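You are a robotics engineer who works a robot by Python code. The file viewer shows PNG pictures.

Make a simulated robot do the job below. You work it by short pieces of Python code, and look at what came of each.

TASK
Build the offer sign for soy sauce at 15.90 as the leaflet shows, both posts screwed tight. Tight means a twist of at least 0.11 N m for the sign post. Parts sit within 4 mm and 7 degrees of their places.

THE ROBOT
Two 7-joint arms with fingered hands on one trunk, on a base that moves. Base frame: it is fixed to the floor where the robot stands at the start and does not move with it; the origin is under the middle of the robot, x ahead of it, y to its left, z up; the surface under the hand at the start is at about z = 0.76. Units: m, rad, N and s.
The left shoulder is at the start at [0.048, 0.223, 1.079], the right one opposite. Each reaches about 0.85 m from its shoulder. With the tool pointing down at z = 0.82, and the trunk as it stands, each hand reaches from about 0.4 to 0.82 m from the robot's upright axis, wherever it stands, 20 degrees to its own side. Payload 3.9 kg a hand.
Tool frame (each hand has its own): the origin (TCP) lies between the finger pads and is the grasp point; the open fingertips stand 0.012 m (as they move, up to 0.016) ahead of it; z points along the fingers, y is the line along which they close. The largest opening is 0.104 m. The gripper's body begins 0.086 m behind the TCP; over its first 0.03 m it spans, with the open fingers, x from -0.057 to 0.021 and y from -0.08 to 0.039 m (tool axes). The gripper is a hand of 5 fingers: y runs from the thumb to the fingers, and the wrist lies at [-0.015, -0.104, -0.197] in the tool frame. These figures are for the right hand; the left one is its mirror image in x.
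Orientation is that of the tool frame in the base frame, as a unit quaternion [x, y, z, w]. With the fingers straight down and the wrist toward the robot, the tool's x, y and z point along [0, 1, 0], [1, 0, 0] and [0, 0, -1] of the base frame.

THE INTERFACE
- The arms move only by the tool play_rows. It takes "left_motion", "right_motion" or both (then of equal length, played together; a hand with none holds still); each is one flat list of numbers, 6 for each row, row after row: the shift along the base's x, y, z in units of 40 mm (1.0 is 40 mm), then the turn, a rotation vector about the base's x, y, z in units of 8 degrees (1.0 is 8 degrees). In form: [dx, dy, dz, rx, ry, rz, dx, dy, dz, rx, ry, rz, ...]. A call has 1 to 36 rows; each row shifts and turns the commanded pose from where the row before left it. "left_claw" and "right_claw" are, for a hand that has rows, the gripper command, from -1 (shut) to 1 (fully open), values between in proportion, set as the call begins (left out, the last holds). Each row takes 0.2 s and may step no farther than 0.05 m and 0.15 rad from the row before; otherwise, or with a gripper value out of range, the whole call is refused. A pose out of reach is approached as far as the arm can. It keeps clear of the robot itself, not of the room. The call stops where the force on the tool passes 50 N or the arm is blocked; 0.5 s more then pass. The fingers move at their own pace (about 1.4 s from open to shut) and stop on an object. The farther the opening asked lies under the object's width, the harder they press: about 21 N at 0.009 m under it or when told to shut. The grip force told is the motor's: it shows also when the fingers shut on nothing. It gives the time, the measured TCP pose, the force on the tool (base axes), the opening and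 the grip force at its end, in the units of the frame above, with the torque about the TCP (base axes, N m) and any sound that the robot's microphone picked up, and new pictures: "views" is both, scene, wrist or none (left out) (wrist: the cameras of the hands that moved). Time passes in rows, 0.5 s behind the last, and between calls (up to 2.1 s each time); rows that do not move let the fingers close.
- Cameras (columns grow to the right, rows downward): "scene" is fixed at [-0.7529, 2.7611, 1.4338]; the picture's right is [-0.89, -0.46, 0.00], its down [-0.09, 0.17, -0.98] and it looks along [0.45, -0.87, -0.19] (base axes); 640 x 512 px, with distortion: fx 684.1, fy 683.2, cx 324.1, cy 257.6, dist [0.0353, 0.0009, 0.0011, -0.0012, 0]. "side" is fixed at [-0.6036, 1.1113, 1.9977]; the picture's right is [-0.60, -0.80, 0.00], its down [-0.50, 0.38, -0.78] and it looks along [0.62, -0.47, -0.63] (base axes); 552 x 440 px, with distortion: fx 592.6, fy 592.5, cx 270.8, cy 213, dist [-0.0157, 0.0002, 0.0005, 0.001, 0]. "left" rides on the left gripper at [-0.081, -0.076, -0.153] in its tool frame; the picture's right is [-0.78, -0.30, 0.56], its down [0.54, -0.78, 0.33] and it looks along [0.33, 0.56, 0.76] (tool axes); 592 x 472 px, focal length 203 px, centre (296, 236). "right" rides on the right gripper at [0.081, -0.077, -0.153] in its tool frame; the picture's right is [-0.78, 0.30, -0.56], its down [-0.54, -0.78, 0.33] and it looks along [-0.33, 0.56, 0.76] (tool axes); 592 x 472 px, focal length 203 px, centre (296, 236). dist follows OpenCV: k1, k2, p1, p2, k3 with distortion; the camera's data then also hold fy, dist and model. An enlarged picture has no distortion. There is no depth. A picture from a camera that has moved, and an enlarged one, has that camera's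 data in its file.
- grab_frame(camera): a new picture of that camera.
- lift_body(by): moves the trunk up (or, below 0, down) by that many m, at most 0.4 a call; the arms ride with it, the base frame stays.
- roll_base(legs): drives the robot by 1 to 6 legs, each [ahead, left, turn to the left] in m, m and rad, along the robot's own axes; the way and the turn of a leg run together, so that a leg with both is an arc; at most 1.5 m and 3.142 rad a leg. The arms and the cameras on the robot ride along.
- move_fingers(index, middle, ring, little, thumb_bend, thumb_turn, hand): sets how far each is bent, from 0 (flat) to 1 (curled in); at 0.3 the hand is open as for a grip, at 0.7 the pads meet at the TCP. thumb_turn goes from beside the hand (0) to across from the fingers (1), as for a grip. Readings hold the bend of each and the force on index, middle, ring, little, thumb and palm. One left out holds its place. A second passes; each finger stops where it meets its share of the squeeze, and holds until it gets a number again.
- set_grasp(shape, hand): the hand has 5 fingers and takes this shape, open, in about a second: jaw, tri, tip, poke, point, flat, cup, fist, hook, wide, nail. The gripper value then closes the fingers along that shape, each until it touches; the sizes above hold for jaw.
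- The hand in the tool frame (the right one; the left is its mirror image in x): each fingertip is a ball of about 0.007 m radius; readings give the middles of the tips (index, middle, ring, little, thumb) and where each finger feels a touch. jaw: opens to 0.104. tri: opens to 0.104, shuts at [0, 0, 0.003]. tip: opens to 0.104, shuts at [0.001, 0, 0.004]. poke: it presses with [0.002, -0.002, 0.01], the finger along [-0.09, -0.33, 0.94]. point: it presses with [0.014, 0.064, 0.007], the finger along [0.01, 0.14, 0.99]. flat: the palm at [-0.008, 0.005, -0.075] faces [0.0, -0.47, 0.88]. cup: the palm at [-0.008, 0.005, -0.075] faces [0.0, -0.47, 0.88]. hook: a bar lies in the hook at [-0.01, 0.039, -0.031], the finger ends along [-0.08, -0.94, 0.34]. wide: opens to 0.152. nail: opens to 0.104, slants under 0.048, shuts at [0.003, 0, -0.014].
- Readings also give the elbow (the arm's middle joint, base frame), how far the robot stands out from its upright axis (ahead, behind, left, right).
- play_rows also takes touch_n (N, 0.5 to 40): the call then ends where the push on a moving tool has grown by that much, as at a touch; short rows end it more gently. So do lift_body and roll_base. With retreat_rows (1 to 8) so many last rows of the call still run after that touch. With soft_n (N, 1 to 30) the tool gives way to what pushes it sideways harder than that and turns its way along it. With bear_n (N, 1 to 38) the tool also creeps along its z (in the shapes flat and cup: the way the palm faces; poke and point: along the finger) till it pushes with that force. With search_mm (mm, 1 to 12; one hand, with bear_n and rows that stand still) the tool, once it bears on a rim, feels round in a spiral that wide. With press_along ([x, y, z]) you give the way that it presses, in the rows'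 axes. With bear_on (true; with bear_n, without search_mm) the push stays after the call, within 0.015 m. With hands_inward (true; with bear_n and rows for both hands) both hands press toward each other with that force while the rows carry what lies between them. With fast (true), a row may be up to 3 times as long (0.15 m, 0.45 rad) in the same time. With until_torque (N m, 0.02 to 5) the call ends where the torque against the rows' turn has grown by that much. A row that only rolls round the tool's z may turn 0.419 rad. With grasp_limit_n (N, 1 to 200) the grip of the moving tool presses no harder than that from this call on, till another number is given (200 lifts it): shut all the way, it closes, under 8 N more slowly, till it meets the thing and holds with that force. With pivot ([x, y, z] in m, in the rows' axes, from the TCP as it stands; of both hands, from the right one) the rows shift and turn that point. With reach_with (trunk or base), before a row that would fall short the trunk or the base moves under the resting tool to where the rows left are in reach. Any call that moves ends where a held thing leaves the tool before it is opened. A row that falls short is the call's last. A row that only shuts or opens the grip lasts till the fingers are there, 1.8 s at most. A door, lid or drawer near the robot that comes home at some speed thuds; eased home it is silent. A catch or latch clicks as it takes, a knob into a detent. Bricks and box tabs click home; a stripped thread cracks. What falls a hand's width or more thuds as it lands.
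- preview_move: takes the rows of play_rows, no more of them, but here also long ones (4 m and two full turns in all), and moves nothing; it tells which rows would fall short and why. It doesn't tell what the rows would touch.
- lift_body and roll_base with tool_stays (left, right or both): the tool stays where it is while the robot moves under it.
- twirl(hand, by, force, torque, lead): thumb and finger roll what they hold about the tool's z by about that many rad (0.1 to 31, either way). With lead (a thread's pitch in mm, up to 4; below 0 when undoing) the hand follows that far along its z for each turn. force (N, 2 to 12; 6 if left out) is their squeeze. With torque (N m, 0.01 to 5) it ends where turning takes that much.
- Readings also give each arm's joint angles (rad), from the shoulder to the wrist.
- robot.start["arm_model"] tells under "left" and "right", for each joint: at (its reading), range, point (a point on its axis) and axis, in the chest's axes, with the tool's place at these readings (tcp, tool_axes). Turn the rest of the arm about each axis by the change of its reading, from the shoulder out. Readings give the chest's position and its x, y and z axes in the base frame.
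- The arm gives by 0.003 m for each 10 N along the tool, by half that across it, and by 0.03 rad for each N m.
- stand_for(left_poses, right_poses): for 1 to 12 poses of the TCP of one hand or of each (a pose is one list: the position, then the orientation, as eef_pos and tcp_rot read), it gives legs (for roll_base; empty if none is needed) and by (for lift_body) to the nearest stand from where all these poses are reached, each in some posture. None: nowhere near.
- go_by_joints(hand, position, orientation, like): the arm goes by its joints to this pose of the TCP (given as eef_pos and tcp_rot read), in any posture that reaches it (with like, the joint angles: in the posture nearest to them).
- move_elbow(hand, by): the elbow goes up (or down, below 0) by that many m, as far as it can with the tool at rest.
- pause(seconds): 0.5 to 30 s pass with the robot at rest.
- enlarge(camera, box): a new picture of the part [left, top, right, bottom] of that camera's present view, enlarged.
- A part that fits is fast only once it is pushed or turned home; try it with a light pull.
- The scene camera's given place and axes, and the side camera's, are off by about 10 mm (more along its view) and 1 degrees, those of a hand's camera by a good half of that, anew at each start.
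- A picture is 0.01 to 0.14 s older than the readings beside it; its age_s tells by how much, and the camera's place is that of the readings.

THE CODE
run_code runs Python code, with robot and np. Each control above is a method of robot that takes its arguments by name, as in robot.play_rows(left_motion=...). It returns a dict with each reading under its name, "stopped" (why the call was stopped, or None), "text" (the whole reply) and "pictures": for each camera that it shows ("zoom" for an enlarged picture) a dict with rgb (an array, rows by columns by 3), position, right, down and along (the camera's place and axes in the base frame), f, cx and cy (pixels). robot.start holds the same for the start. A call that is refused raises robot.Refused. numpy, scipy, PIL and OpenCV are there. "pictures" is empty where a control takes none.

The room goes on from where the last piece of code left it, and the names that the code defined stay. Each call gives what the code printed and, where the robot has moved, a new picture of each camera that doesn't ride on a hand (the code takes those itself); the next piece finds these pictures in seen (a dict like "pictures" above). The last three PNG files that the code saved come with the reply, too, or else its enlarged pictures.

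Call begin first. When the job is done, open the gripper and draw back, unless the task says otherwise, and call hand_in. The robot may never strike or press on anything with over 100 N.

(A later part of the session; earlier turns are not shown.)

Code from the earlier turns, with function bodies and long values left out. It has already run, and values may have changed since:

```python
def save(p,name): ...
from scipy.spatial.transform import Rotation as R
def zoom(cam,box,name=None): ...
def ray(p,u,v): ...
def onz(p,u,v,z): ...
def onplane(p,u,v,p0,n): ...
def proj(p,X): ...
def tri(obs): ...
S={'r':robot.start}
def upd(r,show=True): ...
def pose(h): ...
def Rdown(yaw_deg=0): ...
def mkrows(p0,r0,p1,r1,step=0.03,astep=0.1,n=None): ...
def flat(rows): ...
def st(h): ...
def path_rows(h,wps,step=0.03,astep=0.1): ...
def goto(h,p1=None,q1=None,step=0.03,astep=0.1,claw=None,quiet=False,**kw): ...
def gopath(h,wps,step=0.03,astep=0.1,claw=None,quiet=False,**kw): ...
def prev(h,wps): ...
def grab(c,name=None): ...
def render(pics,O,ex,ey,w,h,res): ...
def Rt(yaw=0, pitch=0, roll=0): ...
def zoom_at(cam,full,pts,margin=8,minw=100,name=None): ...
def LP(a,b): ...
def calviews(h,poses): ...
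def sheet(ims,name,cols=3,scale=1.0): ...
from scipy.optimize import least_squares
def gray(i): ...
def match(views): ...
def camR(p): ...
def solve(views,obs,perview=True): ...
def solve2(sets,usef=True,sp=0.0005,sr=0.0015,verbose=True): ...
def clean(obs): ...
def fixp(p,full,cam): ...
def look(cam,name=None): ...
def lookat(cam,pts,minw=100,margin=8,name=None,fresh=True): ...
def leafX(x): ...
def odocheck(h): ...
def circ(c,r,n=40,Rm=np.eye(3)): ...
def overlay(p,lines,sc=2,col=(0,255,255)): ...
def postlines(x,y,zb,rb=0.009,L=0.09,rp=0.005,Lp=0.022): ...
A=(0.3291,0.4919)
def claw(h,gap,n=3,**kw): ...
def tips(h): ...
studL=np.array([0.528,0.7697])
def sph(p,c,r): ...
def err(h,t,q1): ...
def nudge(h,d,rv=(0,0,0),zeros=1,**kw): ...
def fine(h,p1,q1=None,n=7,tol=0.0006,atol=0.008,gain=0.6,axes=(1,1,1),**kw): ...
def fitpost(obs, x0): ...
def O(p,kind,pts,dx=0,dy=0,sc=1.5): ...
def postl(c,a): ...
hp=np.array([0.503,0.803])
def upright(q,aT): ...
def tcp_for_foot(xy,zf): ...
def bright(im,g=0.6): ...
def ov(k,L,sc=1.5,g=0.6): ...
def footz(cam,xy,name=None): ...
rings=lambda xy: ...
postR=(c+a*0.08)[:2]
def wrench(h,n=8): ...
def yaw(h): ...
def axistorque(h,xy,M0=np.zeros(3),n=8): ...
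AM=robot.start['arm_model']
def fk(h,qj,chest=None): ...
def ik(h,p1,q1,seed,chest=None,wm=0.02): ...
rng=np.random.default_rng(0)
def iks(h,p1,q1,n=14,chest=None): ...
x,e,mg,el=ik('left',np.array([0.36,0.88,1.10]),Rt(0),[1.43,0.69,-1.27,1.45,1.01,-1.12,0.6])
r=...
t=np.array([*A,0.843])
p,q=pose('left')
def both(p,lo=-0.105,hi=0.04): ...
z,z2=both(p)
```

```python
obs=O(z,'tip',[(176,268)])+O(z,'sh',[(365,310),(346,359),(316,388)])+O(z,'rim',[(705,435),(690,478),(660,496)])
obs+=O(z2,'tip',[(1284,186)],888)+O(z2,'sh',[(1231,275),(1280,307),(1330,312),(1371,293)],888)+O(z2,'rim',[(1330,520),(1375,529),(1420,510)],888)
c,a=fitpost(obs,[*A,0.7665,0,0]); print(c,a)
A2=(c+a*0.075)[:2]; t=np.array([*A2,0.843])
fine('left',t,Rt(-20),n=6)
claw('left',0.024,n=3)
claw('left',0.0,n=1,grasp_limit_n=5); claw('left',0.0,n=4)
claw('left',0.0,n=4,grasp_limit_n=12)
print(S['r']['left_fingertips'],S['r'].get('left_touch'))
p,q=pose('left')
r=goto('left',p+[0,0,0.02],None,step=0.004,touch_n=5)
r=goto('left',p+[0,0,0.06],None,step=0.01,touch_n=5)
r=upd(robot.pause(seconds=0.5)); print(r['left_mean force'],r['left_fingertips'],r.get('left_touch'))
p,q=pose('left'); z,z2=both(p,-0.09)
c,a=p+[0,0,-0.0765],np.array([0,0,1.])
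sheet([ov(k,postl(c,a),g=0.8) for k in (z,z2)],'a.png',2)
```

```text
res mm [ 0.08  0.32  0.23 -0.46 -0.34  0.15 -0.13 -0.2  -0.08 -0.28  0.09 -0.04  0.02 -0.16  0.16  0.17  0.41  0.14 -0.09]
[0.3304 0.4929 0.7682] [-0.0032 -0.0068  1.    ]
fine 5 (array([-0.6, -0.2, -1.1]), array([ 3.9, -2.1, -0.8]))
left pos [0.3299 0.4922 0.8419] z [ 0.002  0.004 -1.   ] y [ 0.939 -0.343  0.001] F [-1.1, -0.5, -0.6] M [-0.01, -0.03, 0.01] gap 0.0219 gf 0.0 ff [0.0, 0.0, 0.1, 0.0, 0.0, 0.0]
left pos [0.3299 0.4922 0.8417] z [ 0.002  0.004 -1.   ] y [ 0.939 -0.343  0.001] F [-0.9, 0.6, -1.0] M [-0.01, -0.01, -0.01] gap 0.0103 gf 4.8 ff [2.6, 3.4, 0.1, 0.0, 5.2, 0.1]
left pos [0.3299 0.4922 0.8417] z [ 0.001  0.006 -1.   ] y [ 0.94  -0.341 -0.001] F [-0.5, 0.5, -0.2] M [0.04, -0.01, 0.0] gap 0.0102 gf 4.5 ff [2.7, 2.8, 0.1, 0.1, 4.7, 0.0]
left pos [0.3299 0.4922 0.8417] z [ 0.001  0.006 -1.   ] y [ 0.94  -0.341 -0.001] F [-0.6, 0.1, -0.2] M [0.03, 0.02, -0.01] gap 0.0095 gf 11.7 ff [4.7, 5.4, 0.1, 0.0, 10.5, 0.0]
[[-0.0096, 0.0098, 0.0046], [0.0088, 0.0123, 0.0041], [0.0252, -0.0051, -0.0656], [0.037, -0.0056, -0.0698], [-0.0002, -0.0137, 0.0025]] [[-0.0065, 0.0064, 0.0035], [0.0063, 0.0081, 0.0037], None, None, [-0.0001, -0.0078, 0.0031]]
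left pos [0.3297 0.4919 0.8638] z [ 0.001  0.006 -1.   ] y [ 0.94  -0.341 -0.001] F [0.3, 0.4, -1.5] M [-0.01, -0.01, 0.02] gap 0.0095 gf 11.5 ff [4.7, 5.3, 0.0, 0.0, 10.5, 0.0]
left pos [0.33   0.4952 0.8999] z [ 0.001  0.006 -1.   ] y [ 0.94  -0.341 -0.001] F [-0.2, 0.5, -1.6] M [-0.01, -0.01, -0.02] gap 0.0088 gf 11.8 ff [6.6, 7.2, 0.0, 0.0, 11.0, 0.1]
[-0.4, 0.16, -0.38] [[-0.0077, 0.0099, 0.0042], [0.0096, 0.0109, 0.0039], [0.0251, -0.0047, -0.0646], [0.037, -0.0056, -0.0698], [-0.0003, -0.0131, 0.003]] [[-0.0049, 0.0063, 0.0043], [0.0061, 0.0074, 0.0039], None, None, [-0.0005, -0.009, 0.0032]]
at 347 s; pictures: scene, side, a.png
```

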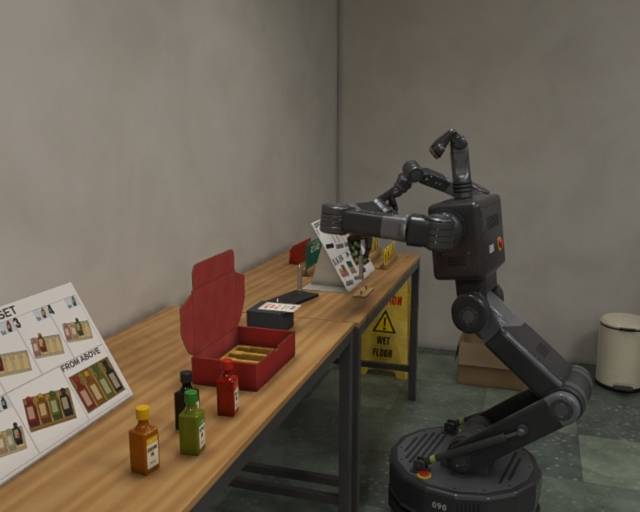

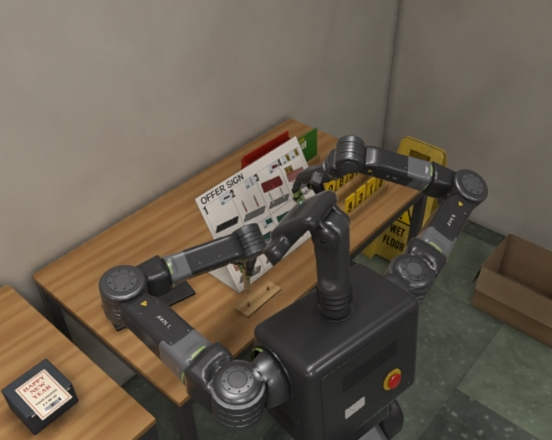

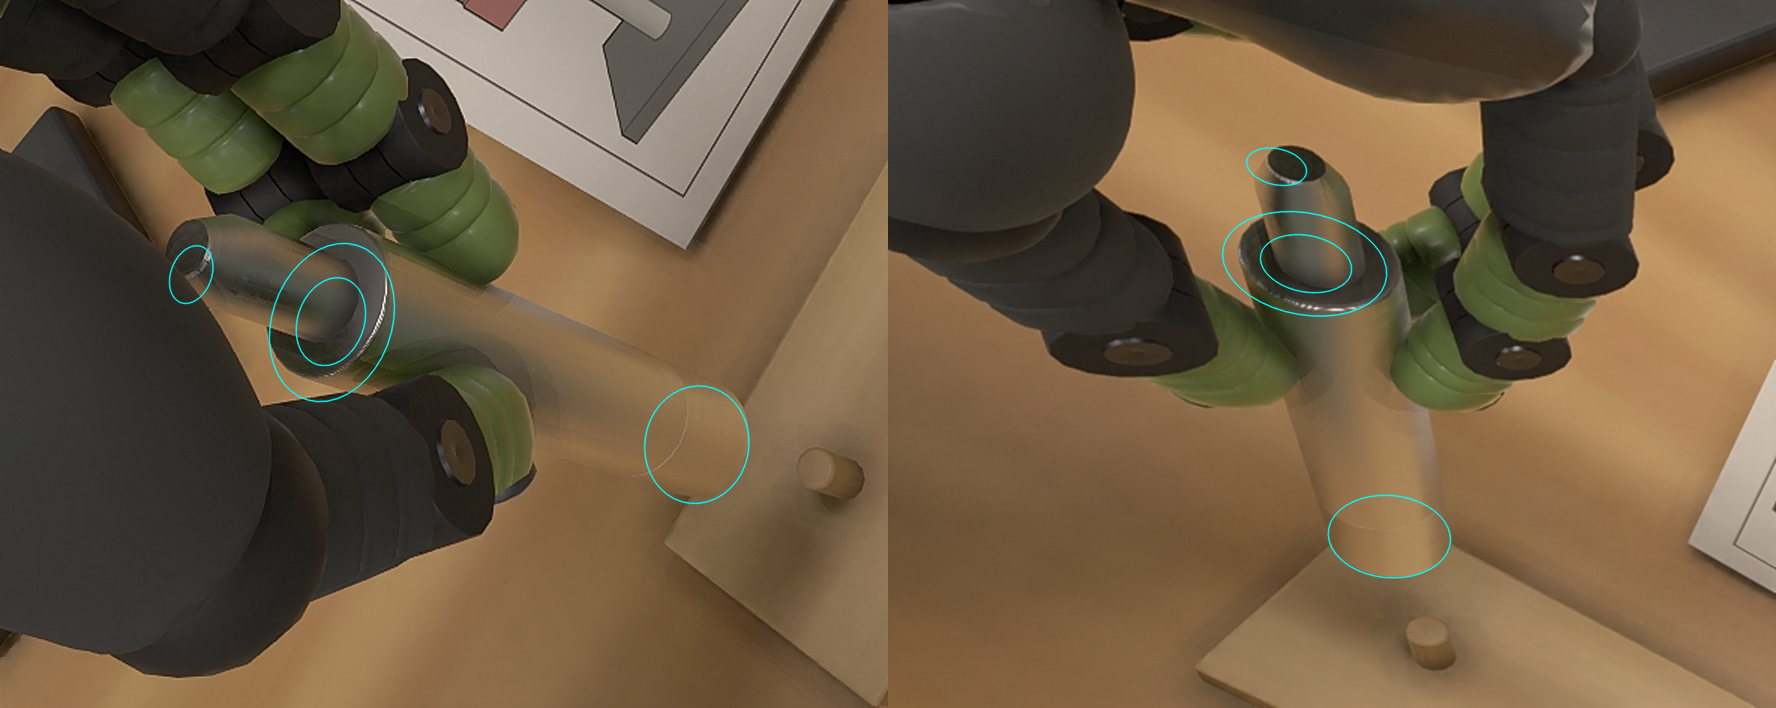

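```python
studL2=studL+np.array([0,-0.001])
gopath('left',[([0.32,0.50,0.96],Rt(-20)),([0.33,0.77,0.96],Rt(-20)),([*studL2,0.95],Rt(-20)),([*studL2,0.876],Rt(-20))],step=0.02)
r=upd(robot.set_grasp(shape='poke',hand='right'))
hpR=np.array([0.479,0.599]); qH=Rt(25,20)
wp=[([0.33,0.50,1.0],Rt(25,10)),([0.42,0.585,0.92],qH),([0.465,0.595,0.83],qH),([*hpR,0.80],qH)]
r=prev('right',wp)
if 'every row' in r['text']:
    gopath('right',wp[:2],step=0.02)
    gopath('right',wp[2:],step=0.008,touch_n=3)
    print(S['r']['right_elbow'])
    look('right','a.png'); look('left','b.png')
```

```text
left pos [0.5284 0.7667 0.8763] z [-0.004 -0.008 -1.   ] y [ 0.94  -0.341 -0.001] F [0.4, 0.3, -0.3] M [0.0, -0.01, 0.01] gap 0.0098 gf 12.2 ff [7.0, 6.6, 0.1, 0.0, 11.2, 0.0]
every row is in reach
right fingertips at the last pose, as now bent (base frame): [[0.485, 0.603, 0.797], [0.466, 0.582, 0.841], [0.468, 0.565, 0.845], [0.47, 0.552, 0.849], [0.463, 0.602, 0.837]]
right pos [0.4182 0.5829 0.9185] z [ 0.308  0.142 -0.941] y [0.854 0.394 0.339] F [-0.8, -0.6, 0.6] M [0.01, 0.03, 0.02] gap 0.0 gf 0.0 ff [0.1, 0.1, 0.0, 0.1, 0.0, 0.1]
right pos [0.4801 0.5973 0.8019] z [ 0.307  0.14  -0.941] y [0.854 0.395 0.338] F [-0.5, -0.5, 0.3] M [-0.04, 0.02, 0.0] gap 0.0 gf 0.1 ff [0.1, 0.0, 0.0, 0.0, 0.0, 0.0]
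[0.2343, 0.2342, 0.9944]
at 366 s; pictures: scene, side, a.png, b.png
```

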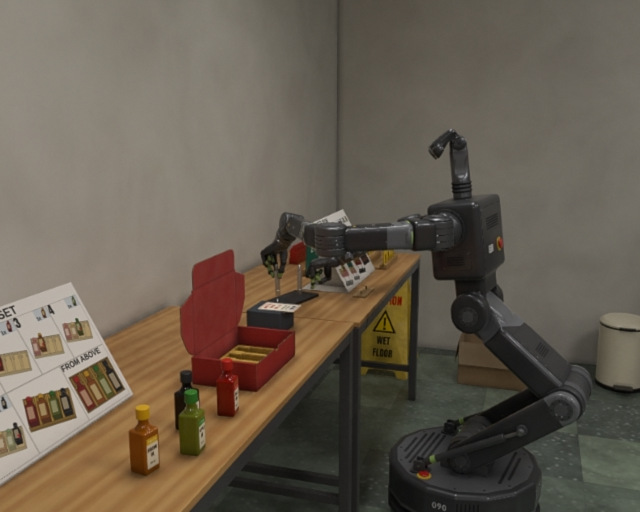

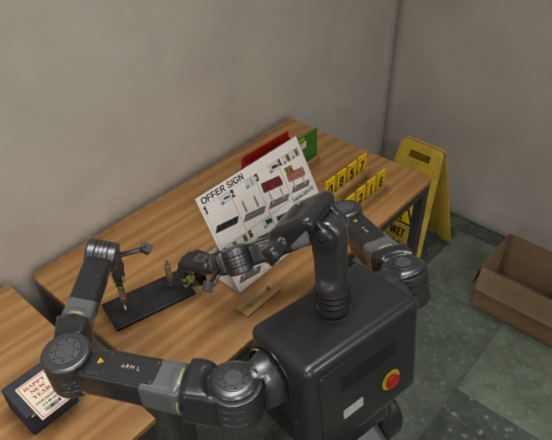

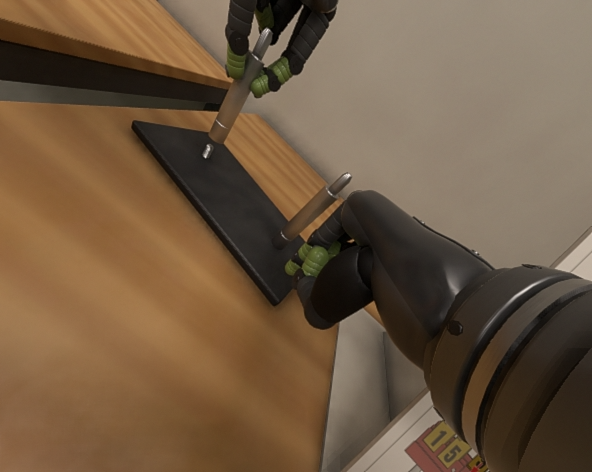

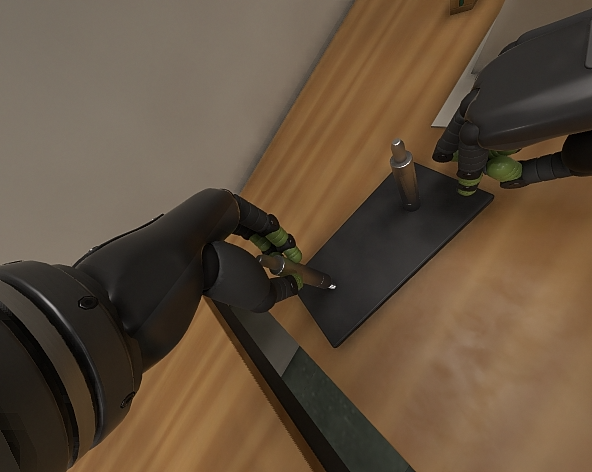

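```python
r=goto('right',[*hpR,0.772],None,step=0.004,touch_n=2)
r=upd(robot.play_rows(right_motion=[0.]*6*5,bear_n=6,press_along=[0,0,-1],bear_on=True)); st('right')
upd(robot.pause(seconds=1.5))
p,q=pose('left'); z,z2=both(p,-0.11)
c,a=p+[0,0,-0.0765],np.array([0,0,1.])
slL=lambda xy:[circ([*xy,k],0.004) for k in (0.772,0.788)]
sheet([ov(k,postl(c,a)+slL(studL2)) for k in (z,z2)],'a.png',2)
```

```text
STOPPED: stopped in row 7 (right hand): the force on the tool changed by as much as was asked; the commanded pose now lies on the row's line, as far along as the tool got
right pos [0.4801 0.6011 0.7827] z [ 0.308  0.142 -0.941] y [0.853 0.396 0.339] F [-0.7, -1.0, 2.6] M [-0.01, 0.03, 0.01] gap 0.0 gf 0.0 ff [1.7, 0.0, 0.0, 0.0, 0.0, 0.0]
right pos [0.4804 0.5991 0.7835] z [ 0.314  0.145 -0.938] y [0.85  0.396 0.346] F [0.0, 0.5, 3.9] M [0.0, -0.07, -0.01] gap 0.0 gf 0.0 ff [4.9, 0.1, 0.0, 0.0, 0.0, 0.1]
at 371 s; pictures: scene, side, a.png
```

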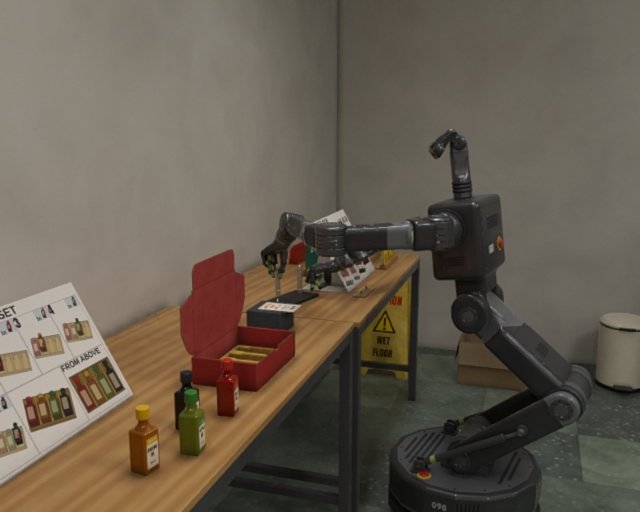

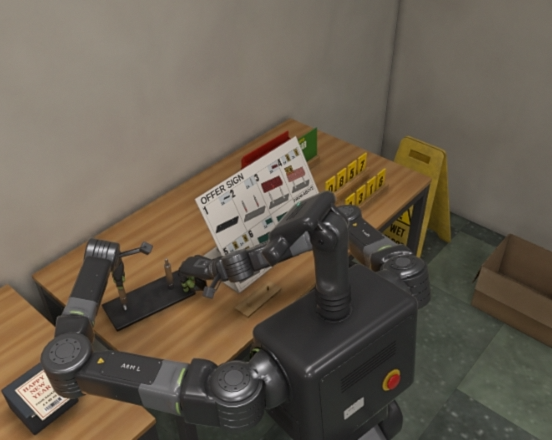

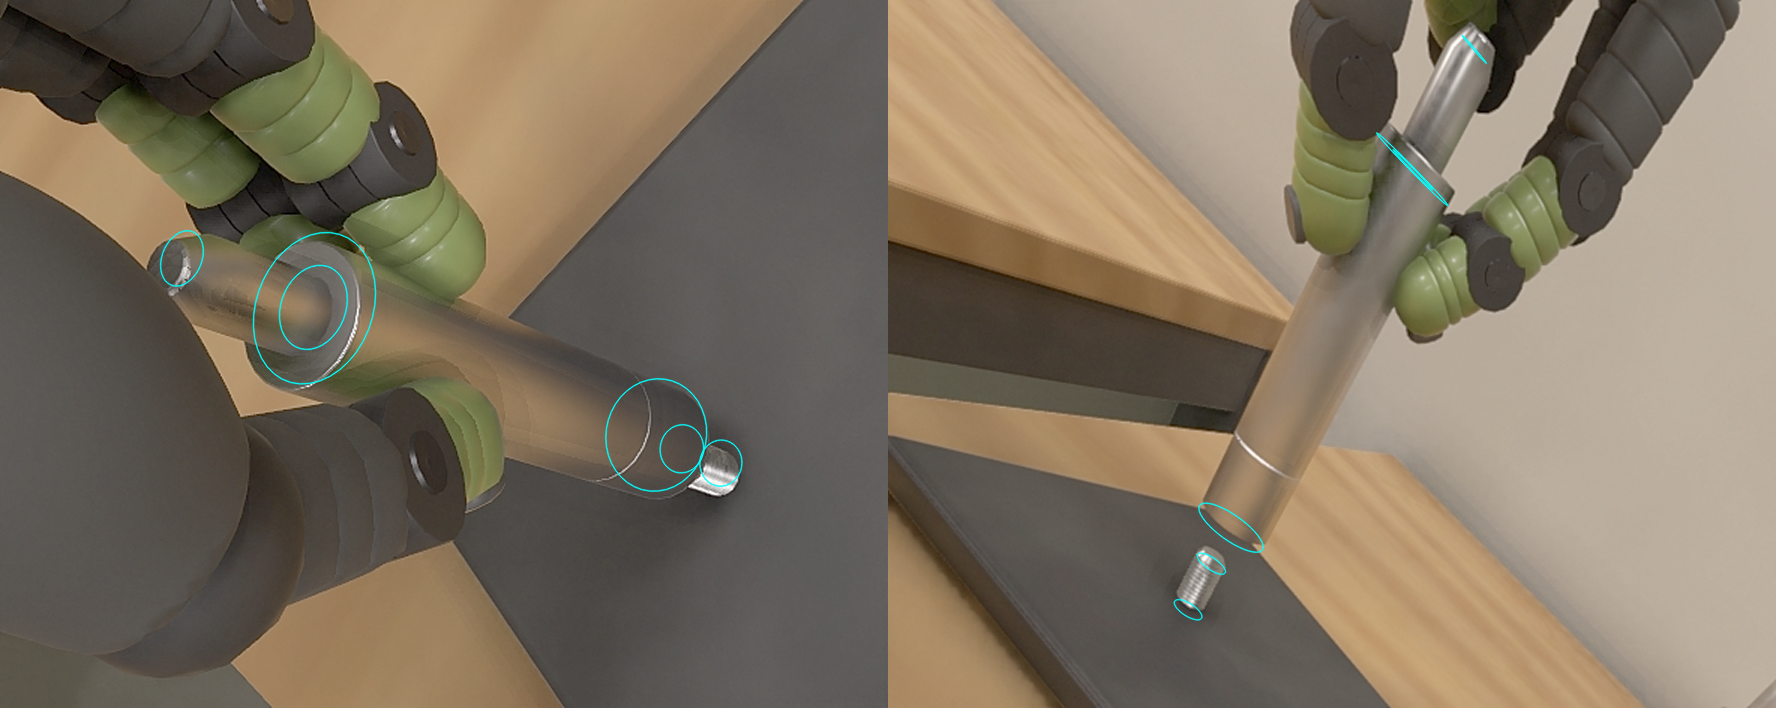

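```python
obs=O(z,'tip',[(170,265)])+O(z,'sh',[(360,305),(343,357),(315,385)])+O(z,'sil',[(500,315),(600,358),(660,385),(520,457),(590,479),(640,495)])+O(z,'rim',[(688,488),(660,498)])
obs+=O(z2,'tip',[(1481,36)],888)+O(z2,'sil',[(1318,262),(1270,360),(1233,435),(1390,312),(1340,402),(1298,478)],888)+O(z2,'rim',[(1207,520),(1232,538),(1252,545)],888)
c,a=fitpost(obs,[*c,0,0]); print('post',c,a)
sf=tri([(z,(718)/1.5,473/1.5),(z2,(1190-888)/1.5,601/1.5)]); print('stud foot',sf)
p,q=pose('left'); cT,aT=q.inv().apply(c-p),q.inv().apply(a); print(cT,aT)
sheet([ov(k,postl(c,a)+[circ(sf[0],0.004),circ(sf[0]+[0,0,0.016],0.003)]) for k in (z,z2)],'a.png',2)
```

```text
res mm [ 0.23  0.79  0.57 -0.41  0.16  0.57 -0.79 -0.71 -0.83 -0.02  0.01  0.09  0.4   0.15  0.46 -0.58 -0.34 -1.2  -1.17 -1.08  0.65  0.5   0.41  0.18  0.02 -0.11]
post [0.5256 0.7676 0.8022] [0.0176 0.004  0.9998]
stud foot (array([0.5263, 0.769 , 0.775 ]), [0.92, 0.92])
[ 0.0002 -0.0017  0.0749] [-0.0003  0.0155 -0.9999]
at 371 s; pictures: a.png
```

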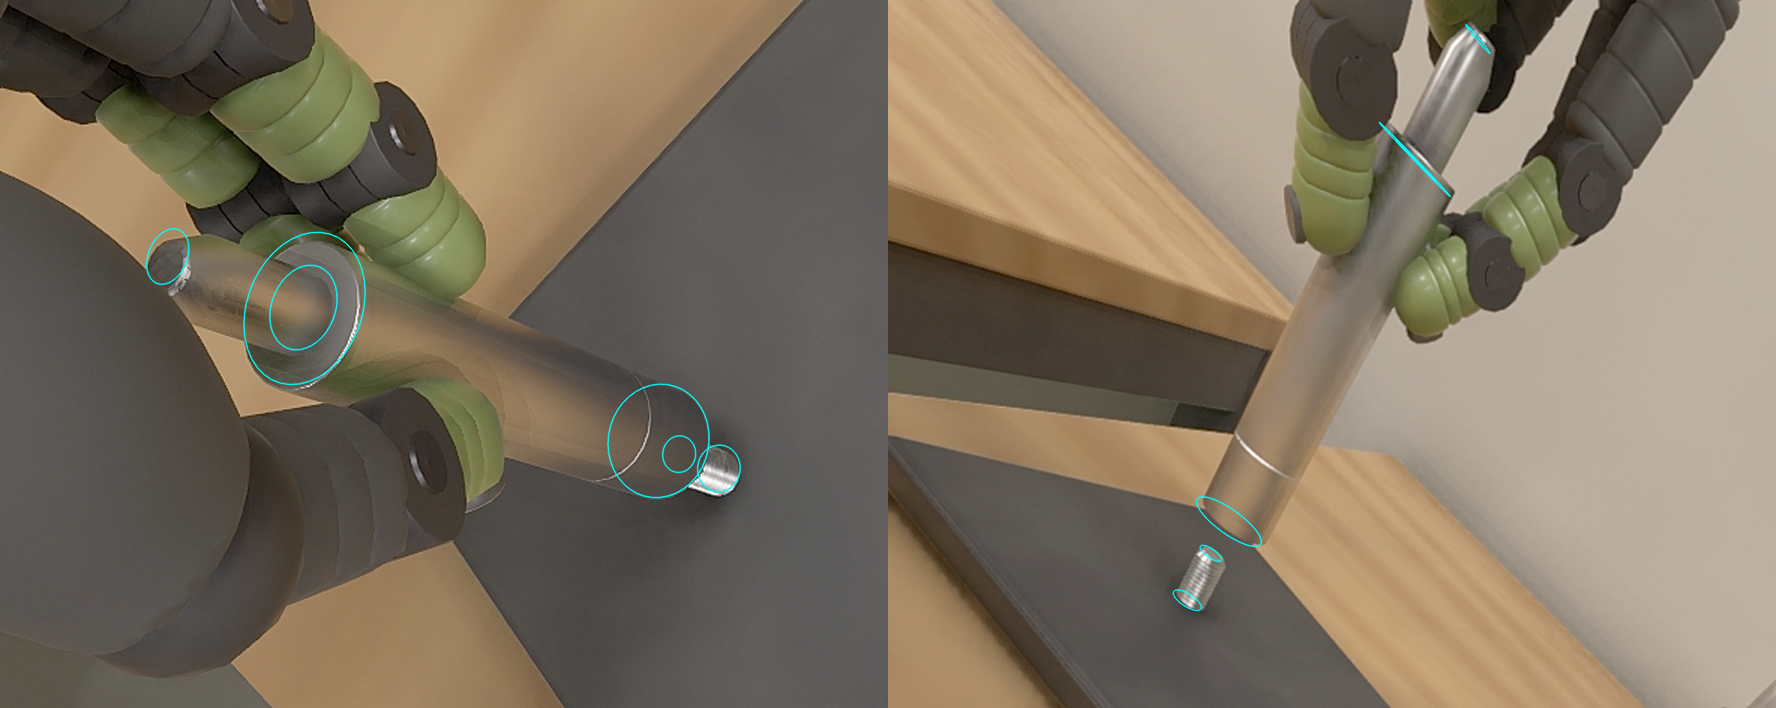

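```python
studL3=sf[0][:2]
qP=upright(q,aT); t=tcp_for_foot(studL3,0.7955)
goto('left',t,qP,step=0.003,astep=0.01); fine('left',t,qP,n=5)
p,q=pose('left')
r=goto('left',p+[0,0,-0.021],None,step=0.002,touch_n=3)
upd(robot.pause(seconds=0.5))
p,q=pose('left'); c,a=p+q.apply(cT),q.apply(aT); print(c,a)
z,z2=both(p,-0.11)
sheet([ov(k,postl(c,a)) for k in (z,z2)],'a.png',2)
```

```text
left pos [0.5268 0.7693 0.8698] z [ 0.01 -0.   -1.  ] y [ 0.94  -0.341  0.01 ] F [0.3, -0.3, -0.8] M [0.02, 0.0, 0.0] gap 0.0088 gf 8.0 ff [6.0, 4.5, 0.0, 0.0, 7.2, 0.1]
fine 4 (array([-0.6, -0.1,  0.3]), array([ 5.2,  4.5, -2.7]))
STOPPED: stopped in row 6 (left hand): the force on the tool changed by as much as was asked; the commanded pose now lies on the row's line, as far along as the tool got
left pos [0.5259 0.7681 0.8639] z [ 0.014 -0.002 -1.   ] y [ 0.94  -0.341  0.014] F [-0.6, 0.2, 1.1] M [-0.01, -0.01, 0.01] gap 0.0103 gf 10.2 ff [6.1, 5.5, 0.1, 0.1, 9.5, 0.1]
[0.5252 0.7688 0.789 ] [ 0.0006 -0.0031  1.    ]
at 378 s; pictures: scene, side, a.png
```

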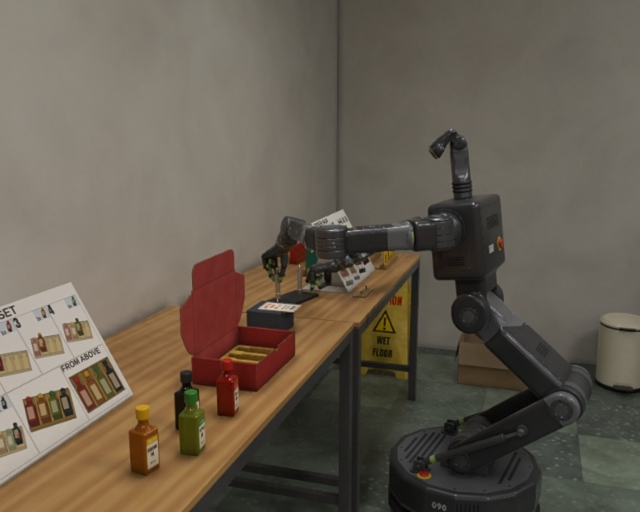

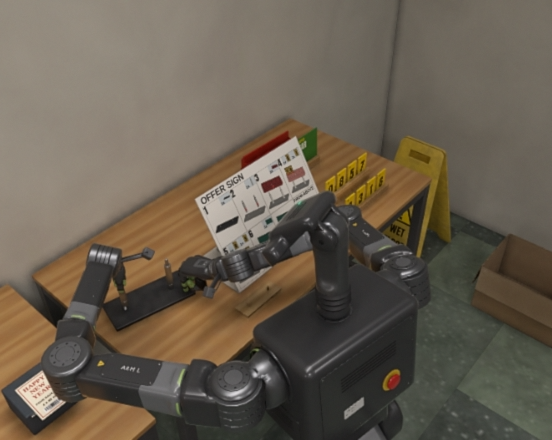

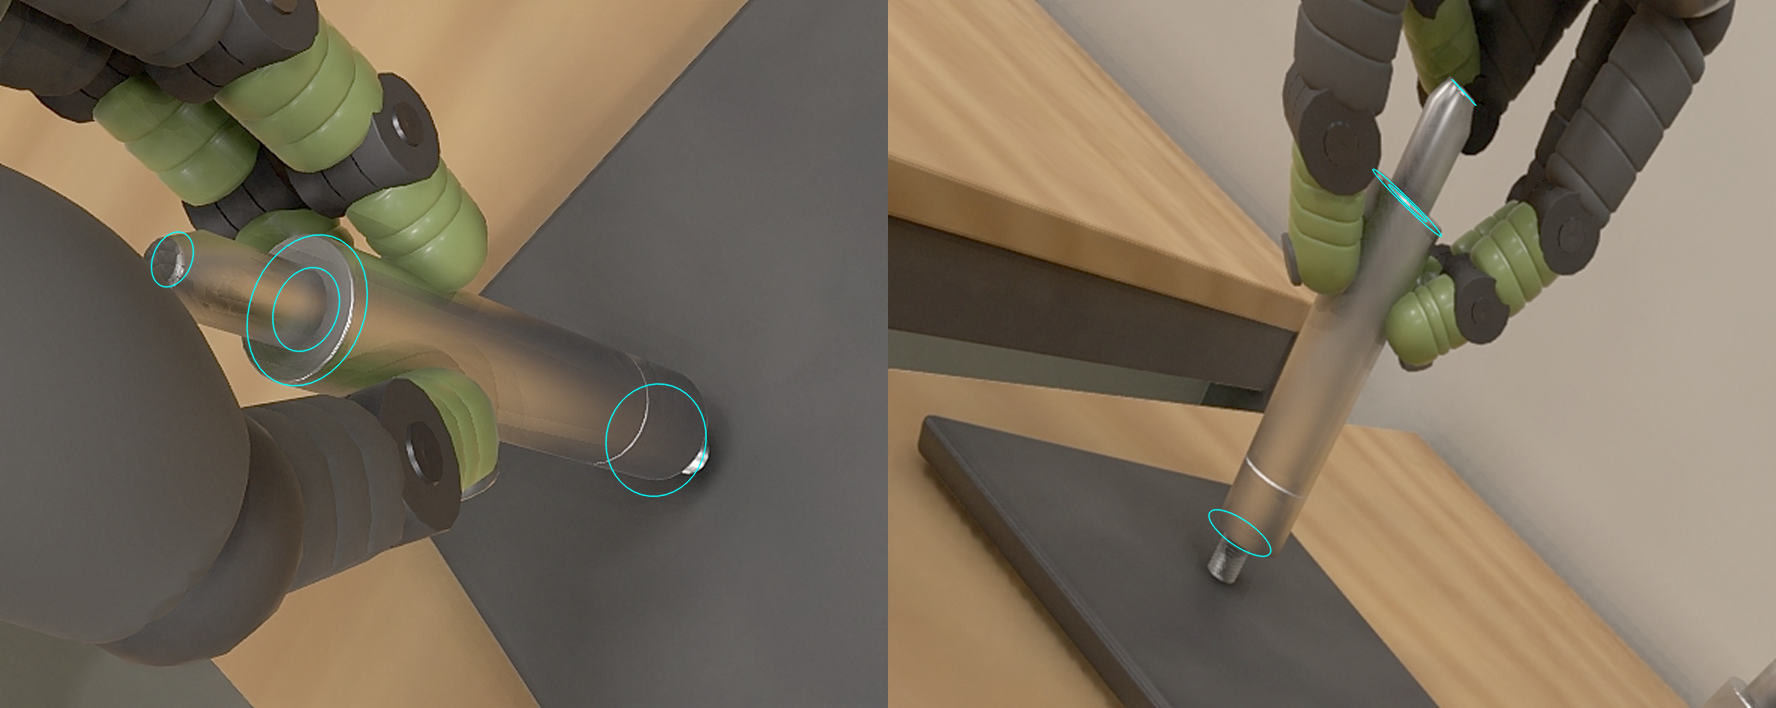

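```python
obs=O(z,'tip',[(165,260)])+O(z,'sh',[(353,300),(336,352),(308,379)])+O(z,'sil',[(500,303),(600,342),(660,367),(520,446),(590,464),(640,477)])+O(z,'rim',[(690,465),(662,480),(706,430)])
obs+=O(z2,'tip',[(1461,90)],888)+O(z2,'sil',[(1314,300),(1275,392),(1246,460),(1380,350),(1340,426),(1303,497)],888)+O(z2,'rim',[(1226,525),(1250,545),(1270,553)],888)
c,a=fitpost(obs,[*c,0,0]); print('post',c,a)
p,q=pose('left'); cT,aT=q.inv().apply(c-p),q.inv().apply(a); print(cT,aT)
print(onz(z2,(1224-888)/1.5,575/1.5,0.774))
print(S['r']['left_fingertips'],S['r'].get('left_touch'))
sheet([ov(k,postl(c,a)+[circ(sf[0],0.004),circ(sf[0]+[0,0,0.016],0.003)]) for k in (z,z2)],'a.png',2)
```

```text
res mm [-0.48  0.3  -0.34 -0.36 -0.18  0.03  0.08  0.07 -0.18 -0.12 -0.18 -0.22  0.12  0.02  0.11 -0.22  0.28  0.09  0.1  -0.3  -0.6  -0.55 -0.89 -1.17 -1.   -1.83
 -0.85]
post [0.5267 0.7669 0.7893] [-0.0052  0.0249  0.9997]
[-0.001   0.0004  0.0746] [ 0.0241  0.0006 -0.9997]
[0.5274 0.7688 0.774 ]
[[-0.0088, 0.0088, 0.0034], [0.0093, 0.0102, 0.0038], [0.0255, -0.0045, -0.0656], [0.037, -0.0056, -0.0698], [-0.0003, -0.0148, 0.0031]] [[-0.0063, 0.0057, 0.0041], [0.0059, 0.0074, 0.0039], None, None, [0.0002, -0.0089, 0.0029]]
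at 378 s; pictures: a.png
```

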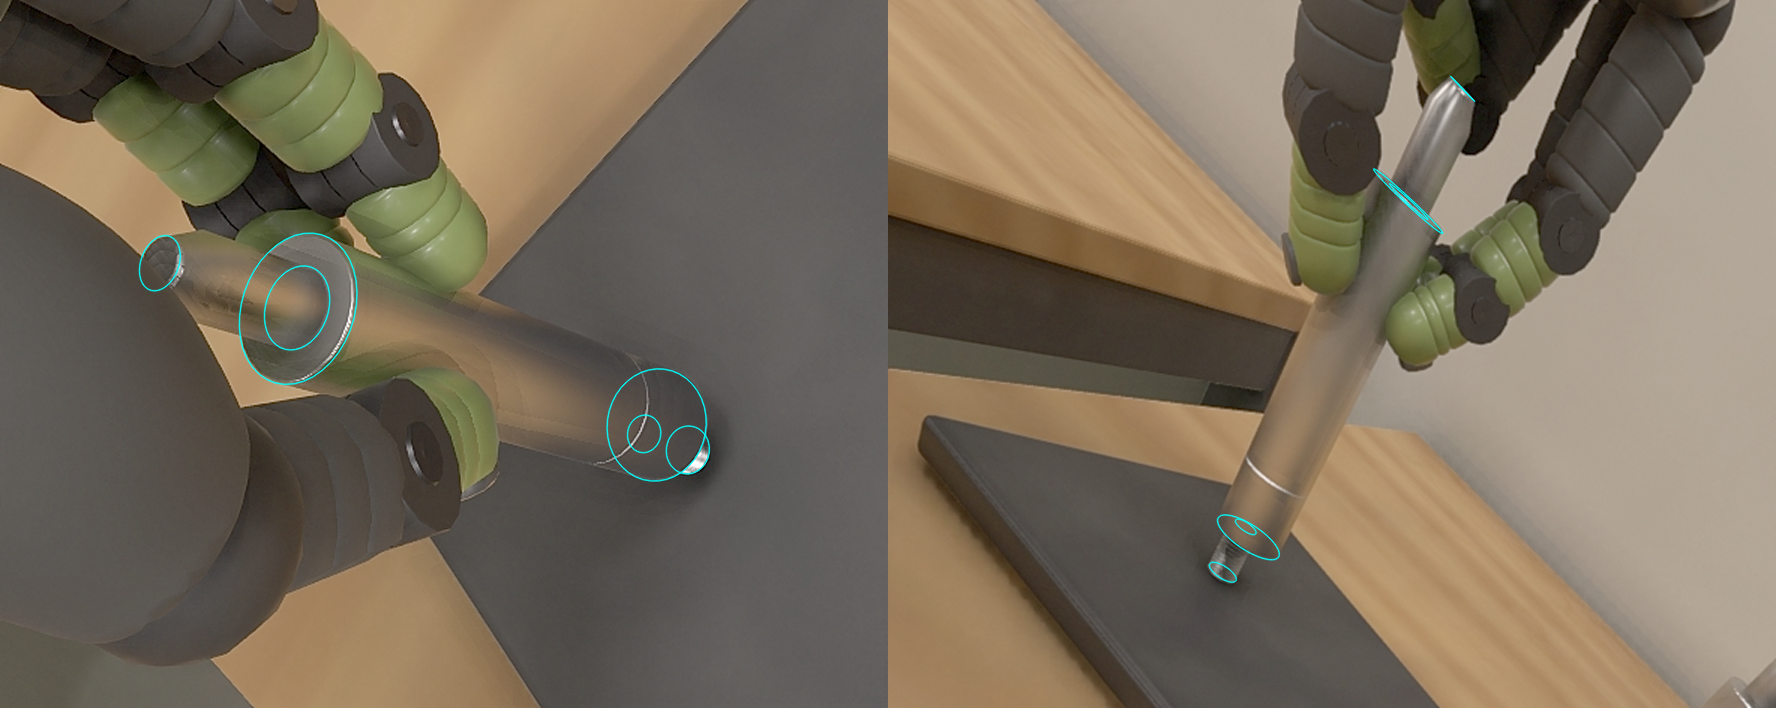

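```python
p,q=pose('left'); t=p+[-0.001,0.0022,0.003]
nudge('left',[0,0,0.003]); fine('left',t,None,n=5)
p,q=pose('left')
r=goto('left',p+[0,0,-0.018],None,step=0.002,touch_n=3)
upd(robot.pause(seconds=0.5))
p,q=pose('left'); c,a=p+q.apply(cT),q.apply(aT); print(c,a)
z,z2=both(p,-0.11)
sheet([ov(k,postl(c,a)) for k in (z,z2)],'a.png',2)
```

```text
fine 4 (array([ 0.6, -0.2,  0.3]), array([0., 0., 0.]))
STOPPED: stopped in row 9 (left hand): the force on the tool changed by as much as was asked; the commanded pose now lies on the row's line, as far along as the tool got
left pos [0.5243 0.7688 0.8537] z [ 0.014 -0.002 -1.   ] y [ 0.94  -0.341  0.014] F [1.7, -2.2, -1.5] M [0.01, -0.05, -0.06] gap 0.009 gf 12.0 ff [8.9, 8.0, 0.1, 0.0, 9.3, 0.0]
[0.5252 0.7674 0.7791] [-0.0035  0.026   0.9997]
at 385 s; pictures: scene, side, a.png
```

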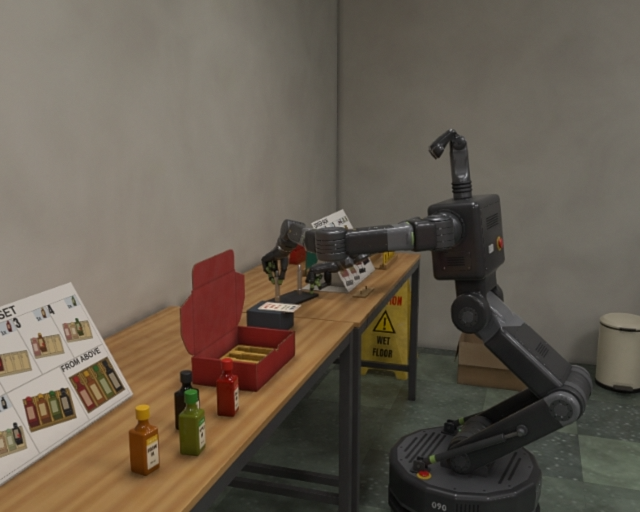

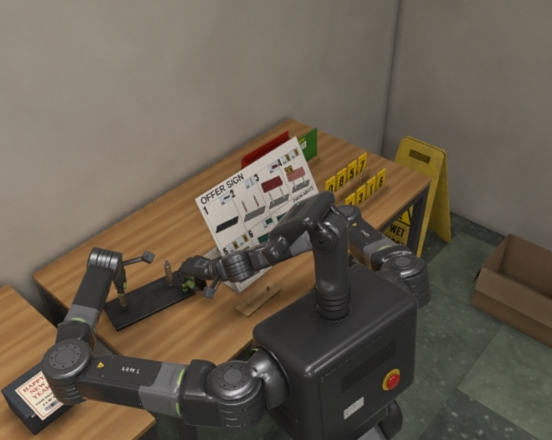

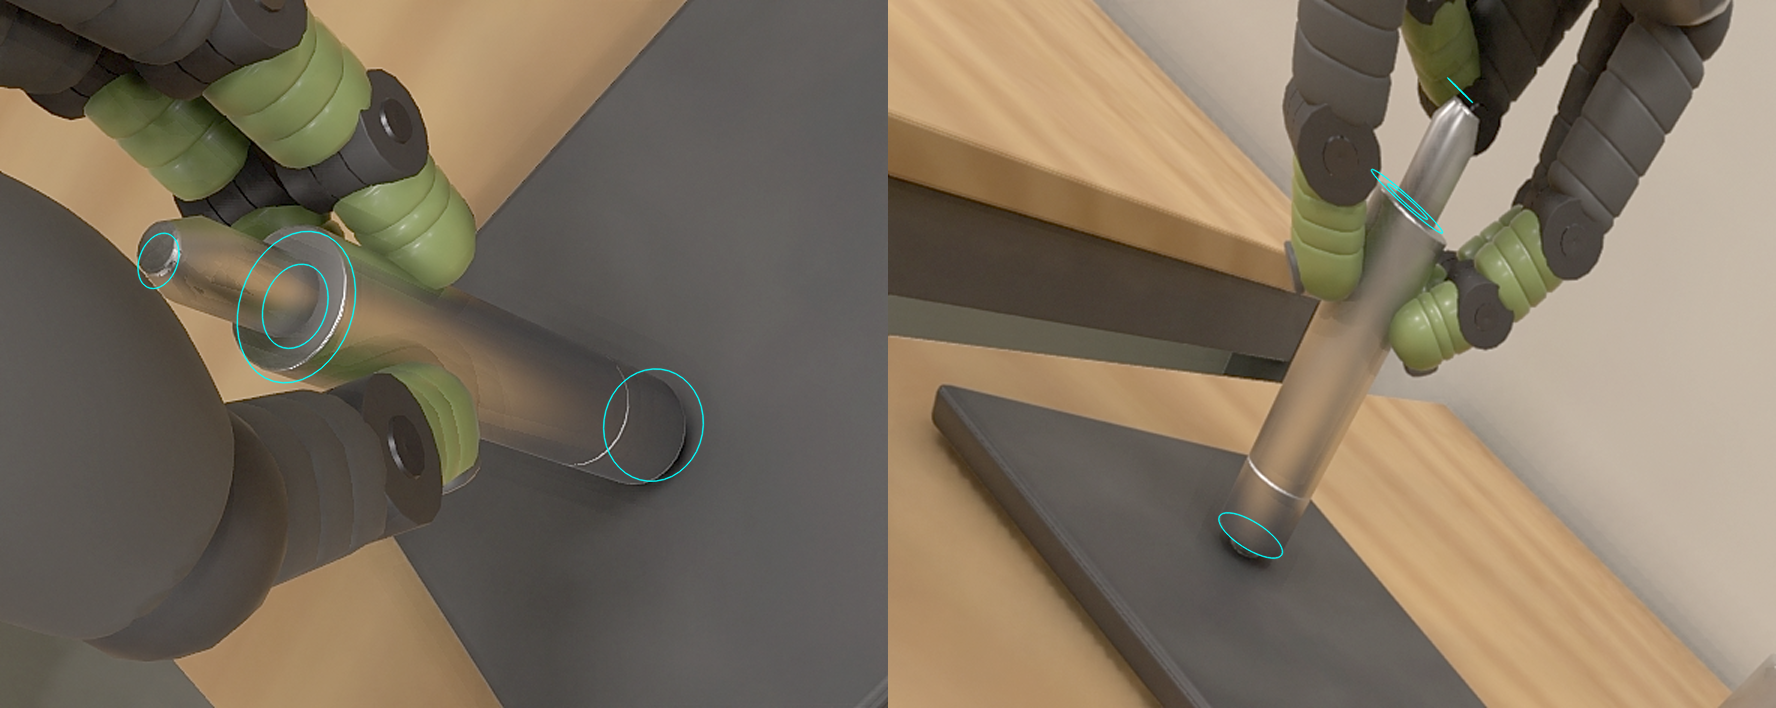

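```python
claw('left',0.04,n=3)
p,q=pose('left')
goto('left',[*studL3,0.93],Rt(-20),step=0.012)
r=upd(robot.set_grasp(shape='tip',hand='left')); claw('left',0.036,n=4)
upd(robot.pause(seconds=0.5))
z,z2=both(np.array([*studL3,0.86]),-0.10)
c,a=np.array([*studL3,0.777]),np.array([0,0,1.])
sheet([ov(k,postl(c,a)) for k in (z,z2)],'a.png',2)
```

```text
left pos [0.5261 0.7707 0.855 ] z [ 0.012 -0.004 -1.   ] y [ 0.94  -0.341  0.013] F [0.4, 0.3, 0.1] M [0.01, -0.02, 0.0] gap 0.0393 gf 0.1 ff [0.0, 0.0, 0.0, 0.0, 0.0, 0.0]
left pos [0.5249 0.7686 0.9292] z [ 0.  0. -1.] y [ 0.94  -0.341  0.   ] F [-0.1, 0.7, -0.1] M [0.0, 0.01, -0.01] gap 0.0393 gf 0.1 ff [0.0, 0.0, 0.0, 0.0, 0.1, 0.0]
left pos [0.5249 0.7686 0.9289] z [ 0.  0. -1.] y [ 0.94  -0.341  0.   ] F [-0.8, -0.7, 0.2] M [-0.01, -0.01, 0.0] gap 0.0372 gf 0.0 ff [0.0, 0.0, 0.0, 0.0, 0.0, 0.1]
at 393 s; pictures: scene, side, a.png
```

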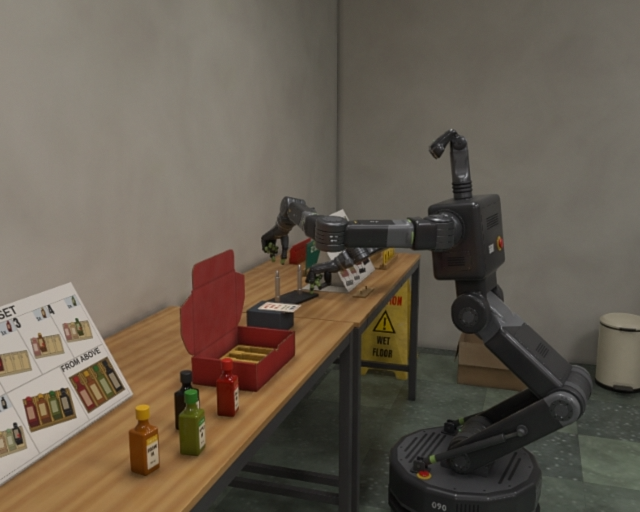

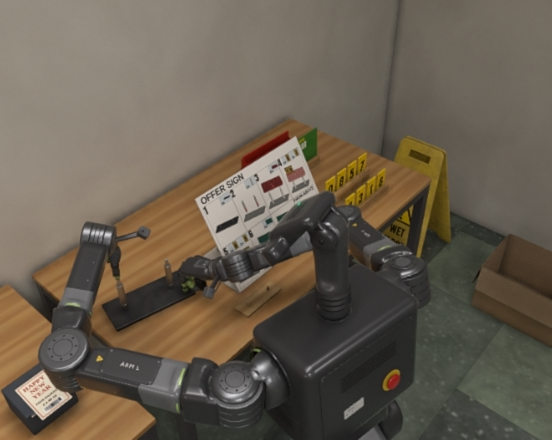

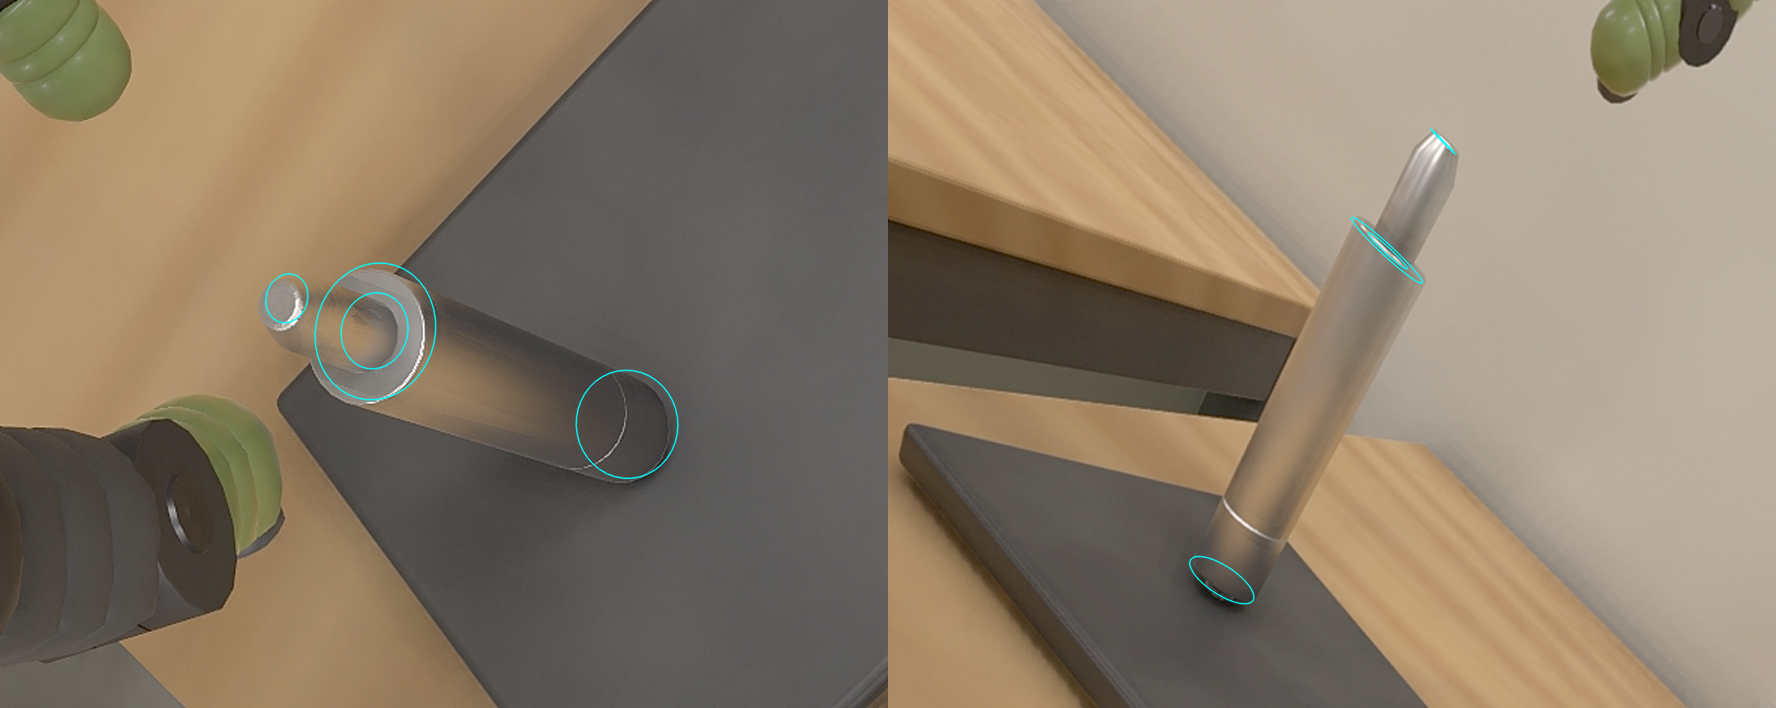

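```python
postL=np.array([0.526,0.770]); t=np.array([*postL,0.8625])
goto('left',t,Rt(-10),step=0.008,touch_n=3); fine('left',t,Rt(-10),n=6)
upd(robot.pause(seconds=0.5))
fs=[footz('right',postL)]
def brief(r,h):
    print({k:v for k,v in r.items() if k not in('text','pictures','chest axes','stands out','chest position') and not k.startswith(('left','right'))}); st(h)
r=upd(robot.twirl(hand='left',by=9,force=6,torque=0.05,lead=1.4)); brief(r,'left')
upd(robot.pause(seconds=0.5)); fs.append(footz('right',postL))
sheet([ov(k,rings(postL)) for k in fs],'a.png',2)
```

```text
left pos [0.5262 0.7713 0.8631] z [ 0.     0.003 -1.   ] y [ 0.985 -0.173 -0.   ] F [0.6, -0.4, -0.5] M [-0.03, 0.0, 0.0] gap 0.0372 gf 0.1 ff [0.1, 0.0, 0.1, 0.0, 0.0, 0.1]
fine 5 (array([0.3, 0.6, 0.4]), array([0. , 0. , 0.4]))
{'stopped': None, 'time_s': 435.2, 'trunk travel left (down, up)': [-0.201, 0.191], 'robot x, y, heading': [-0.1111, 0.5668, 0.015], 'fingers rolled': 8.954, 'strokes': 16}
left pos [0.5243 0.769  0.8605] z [ 0.     0.003 -1.   ] y [ 0.985 -0.173 -0.   ] F [0.4, 0.4, 1.0] M [-0.02, -0.01, 0.0] gap 0.0232 gf 0.0 ff [0.0, 1.5, 0.0, 0.0, 0.0, 0.0]
at 436 s; pictures: scene, side, a.png
```

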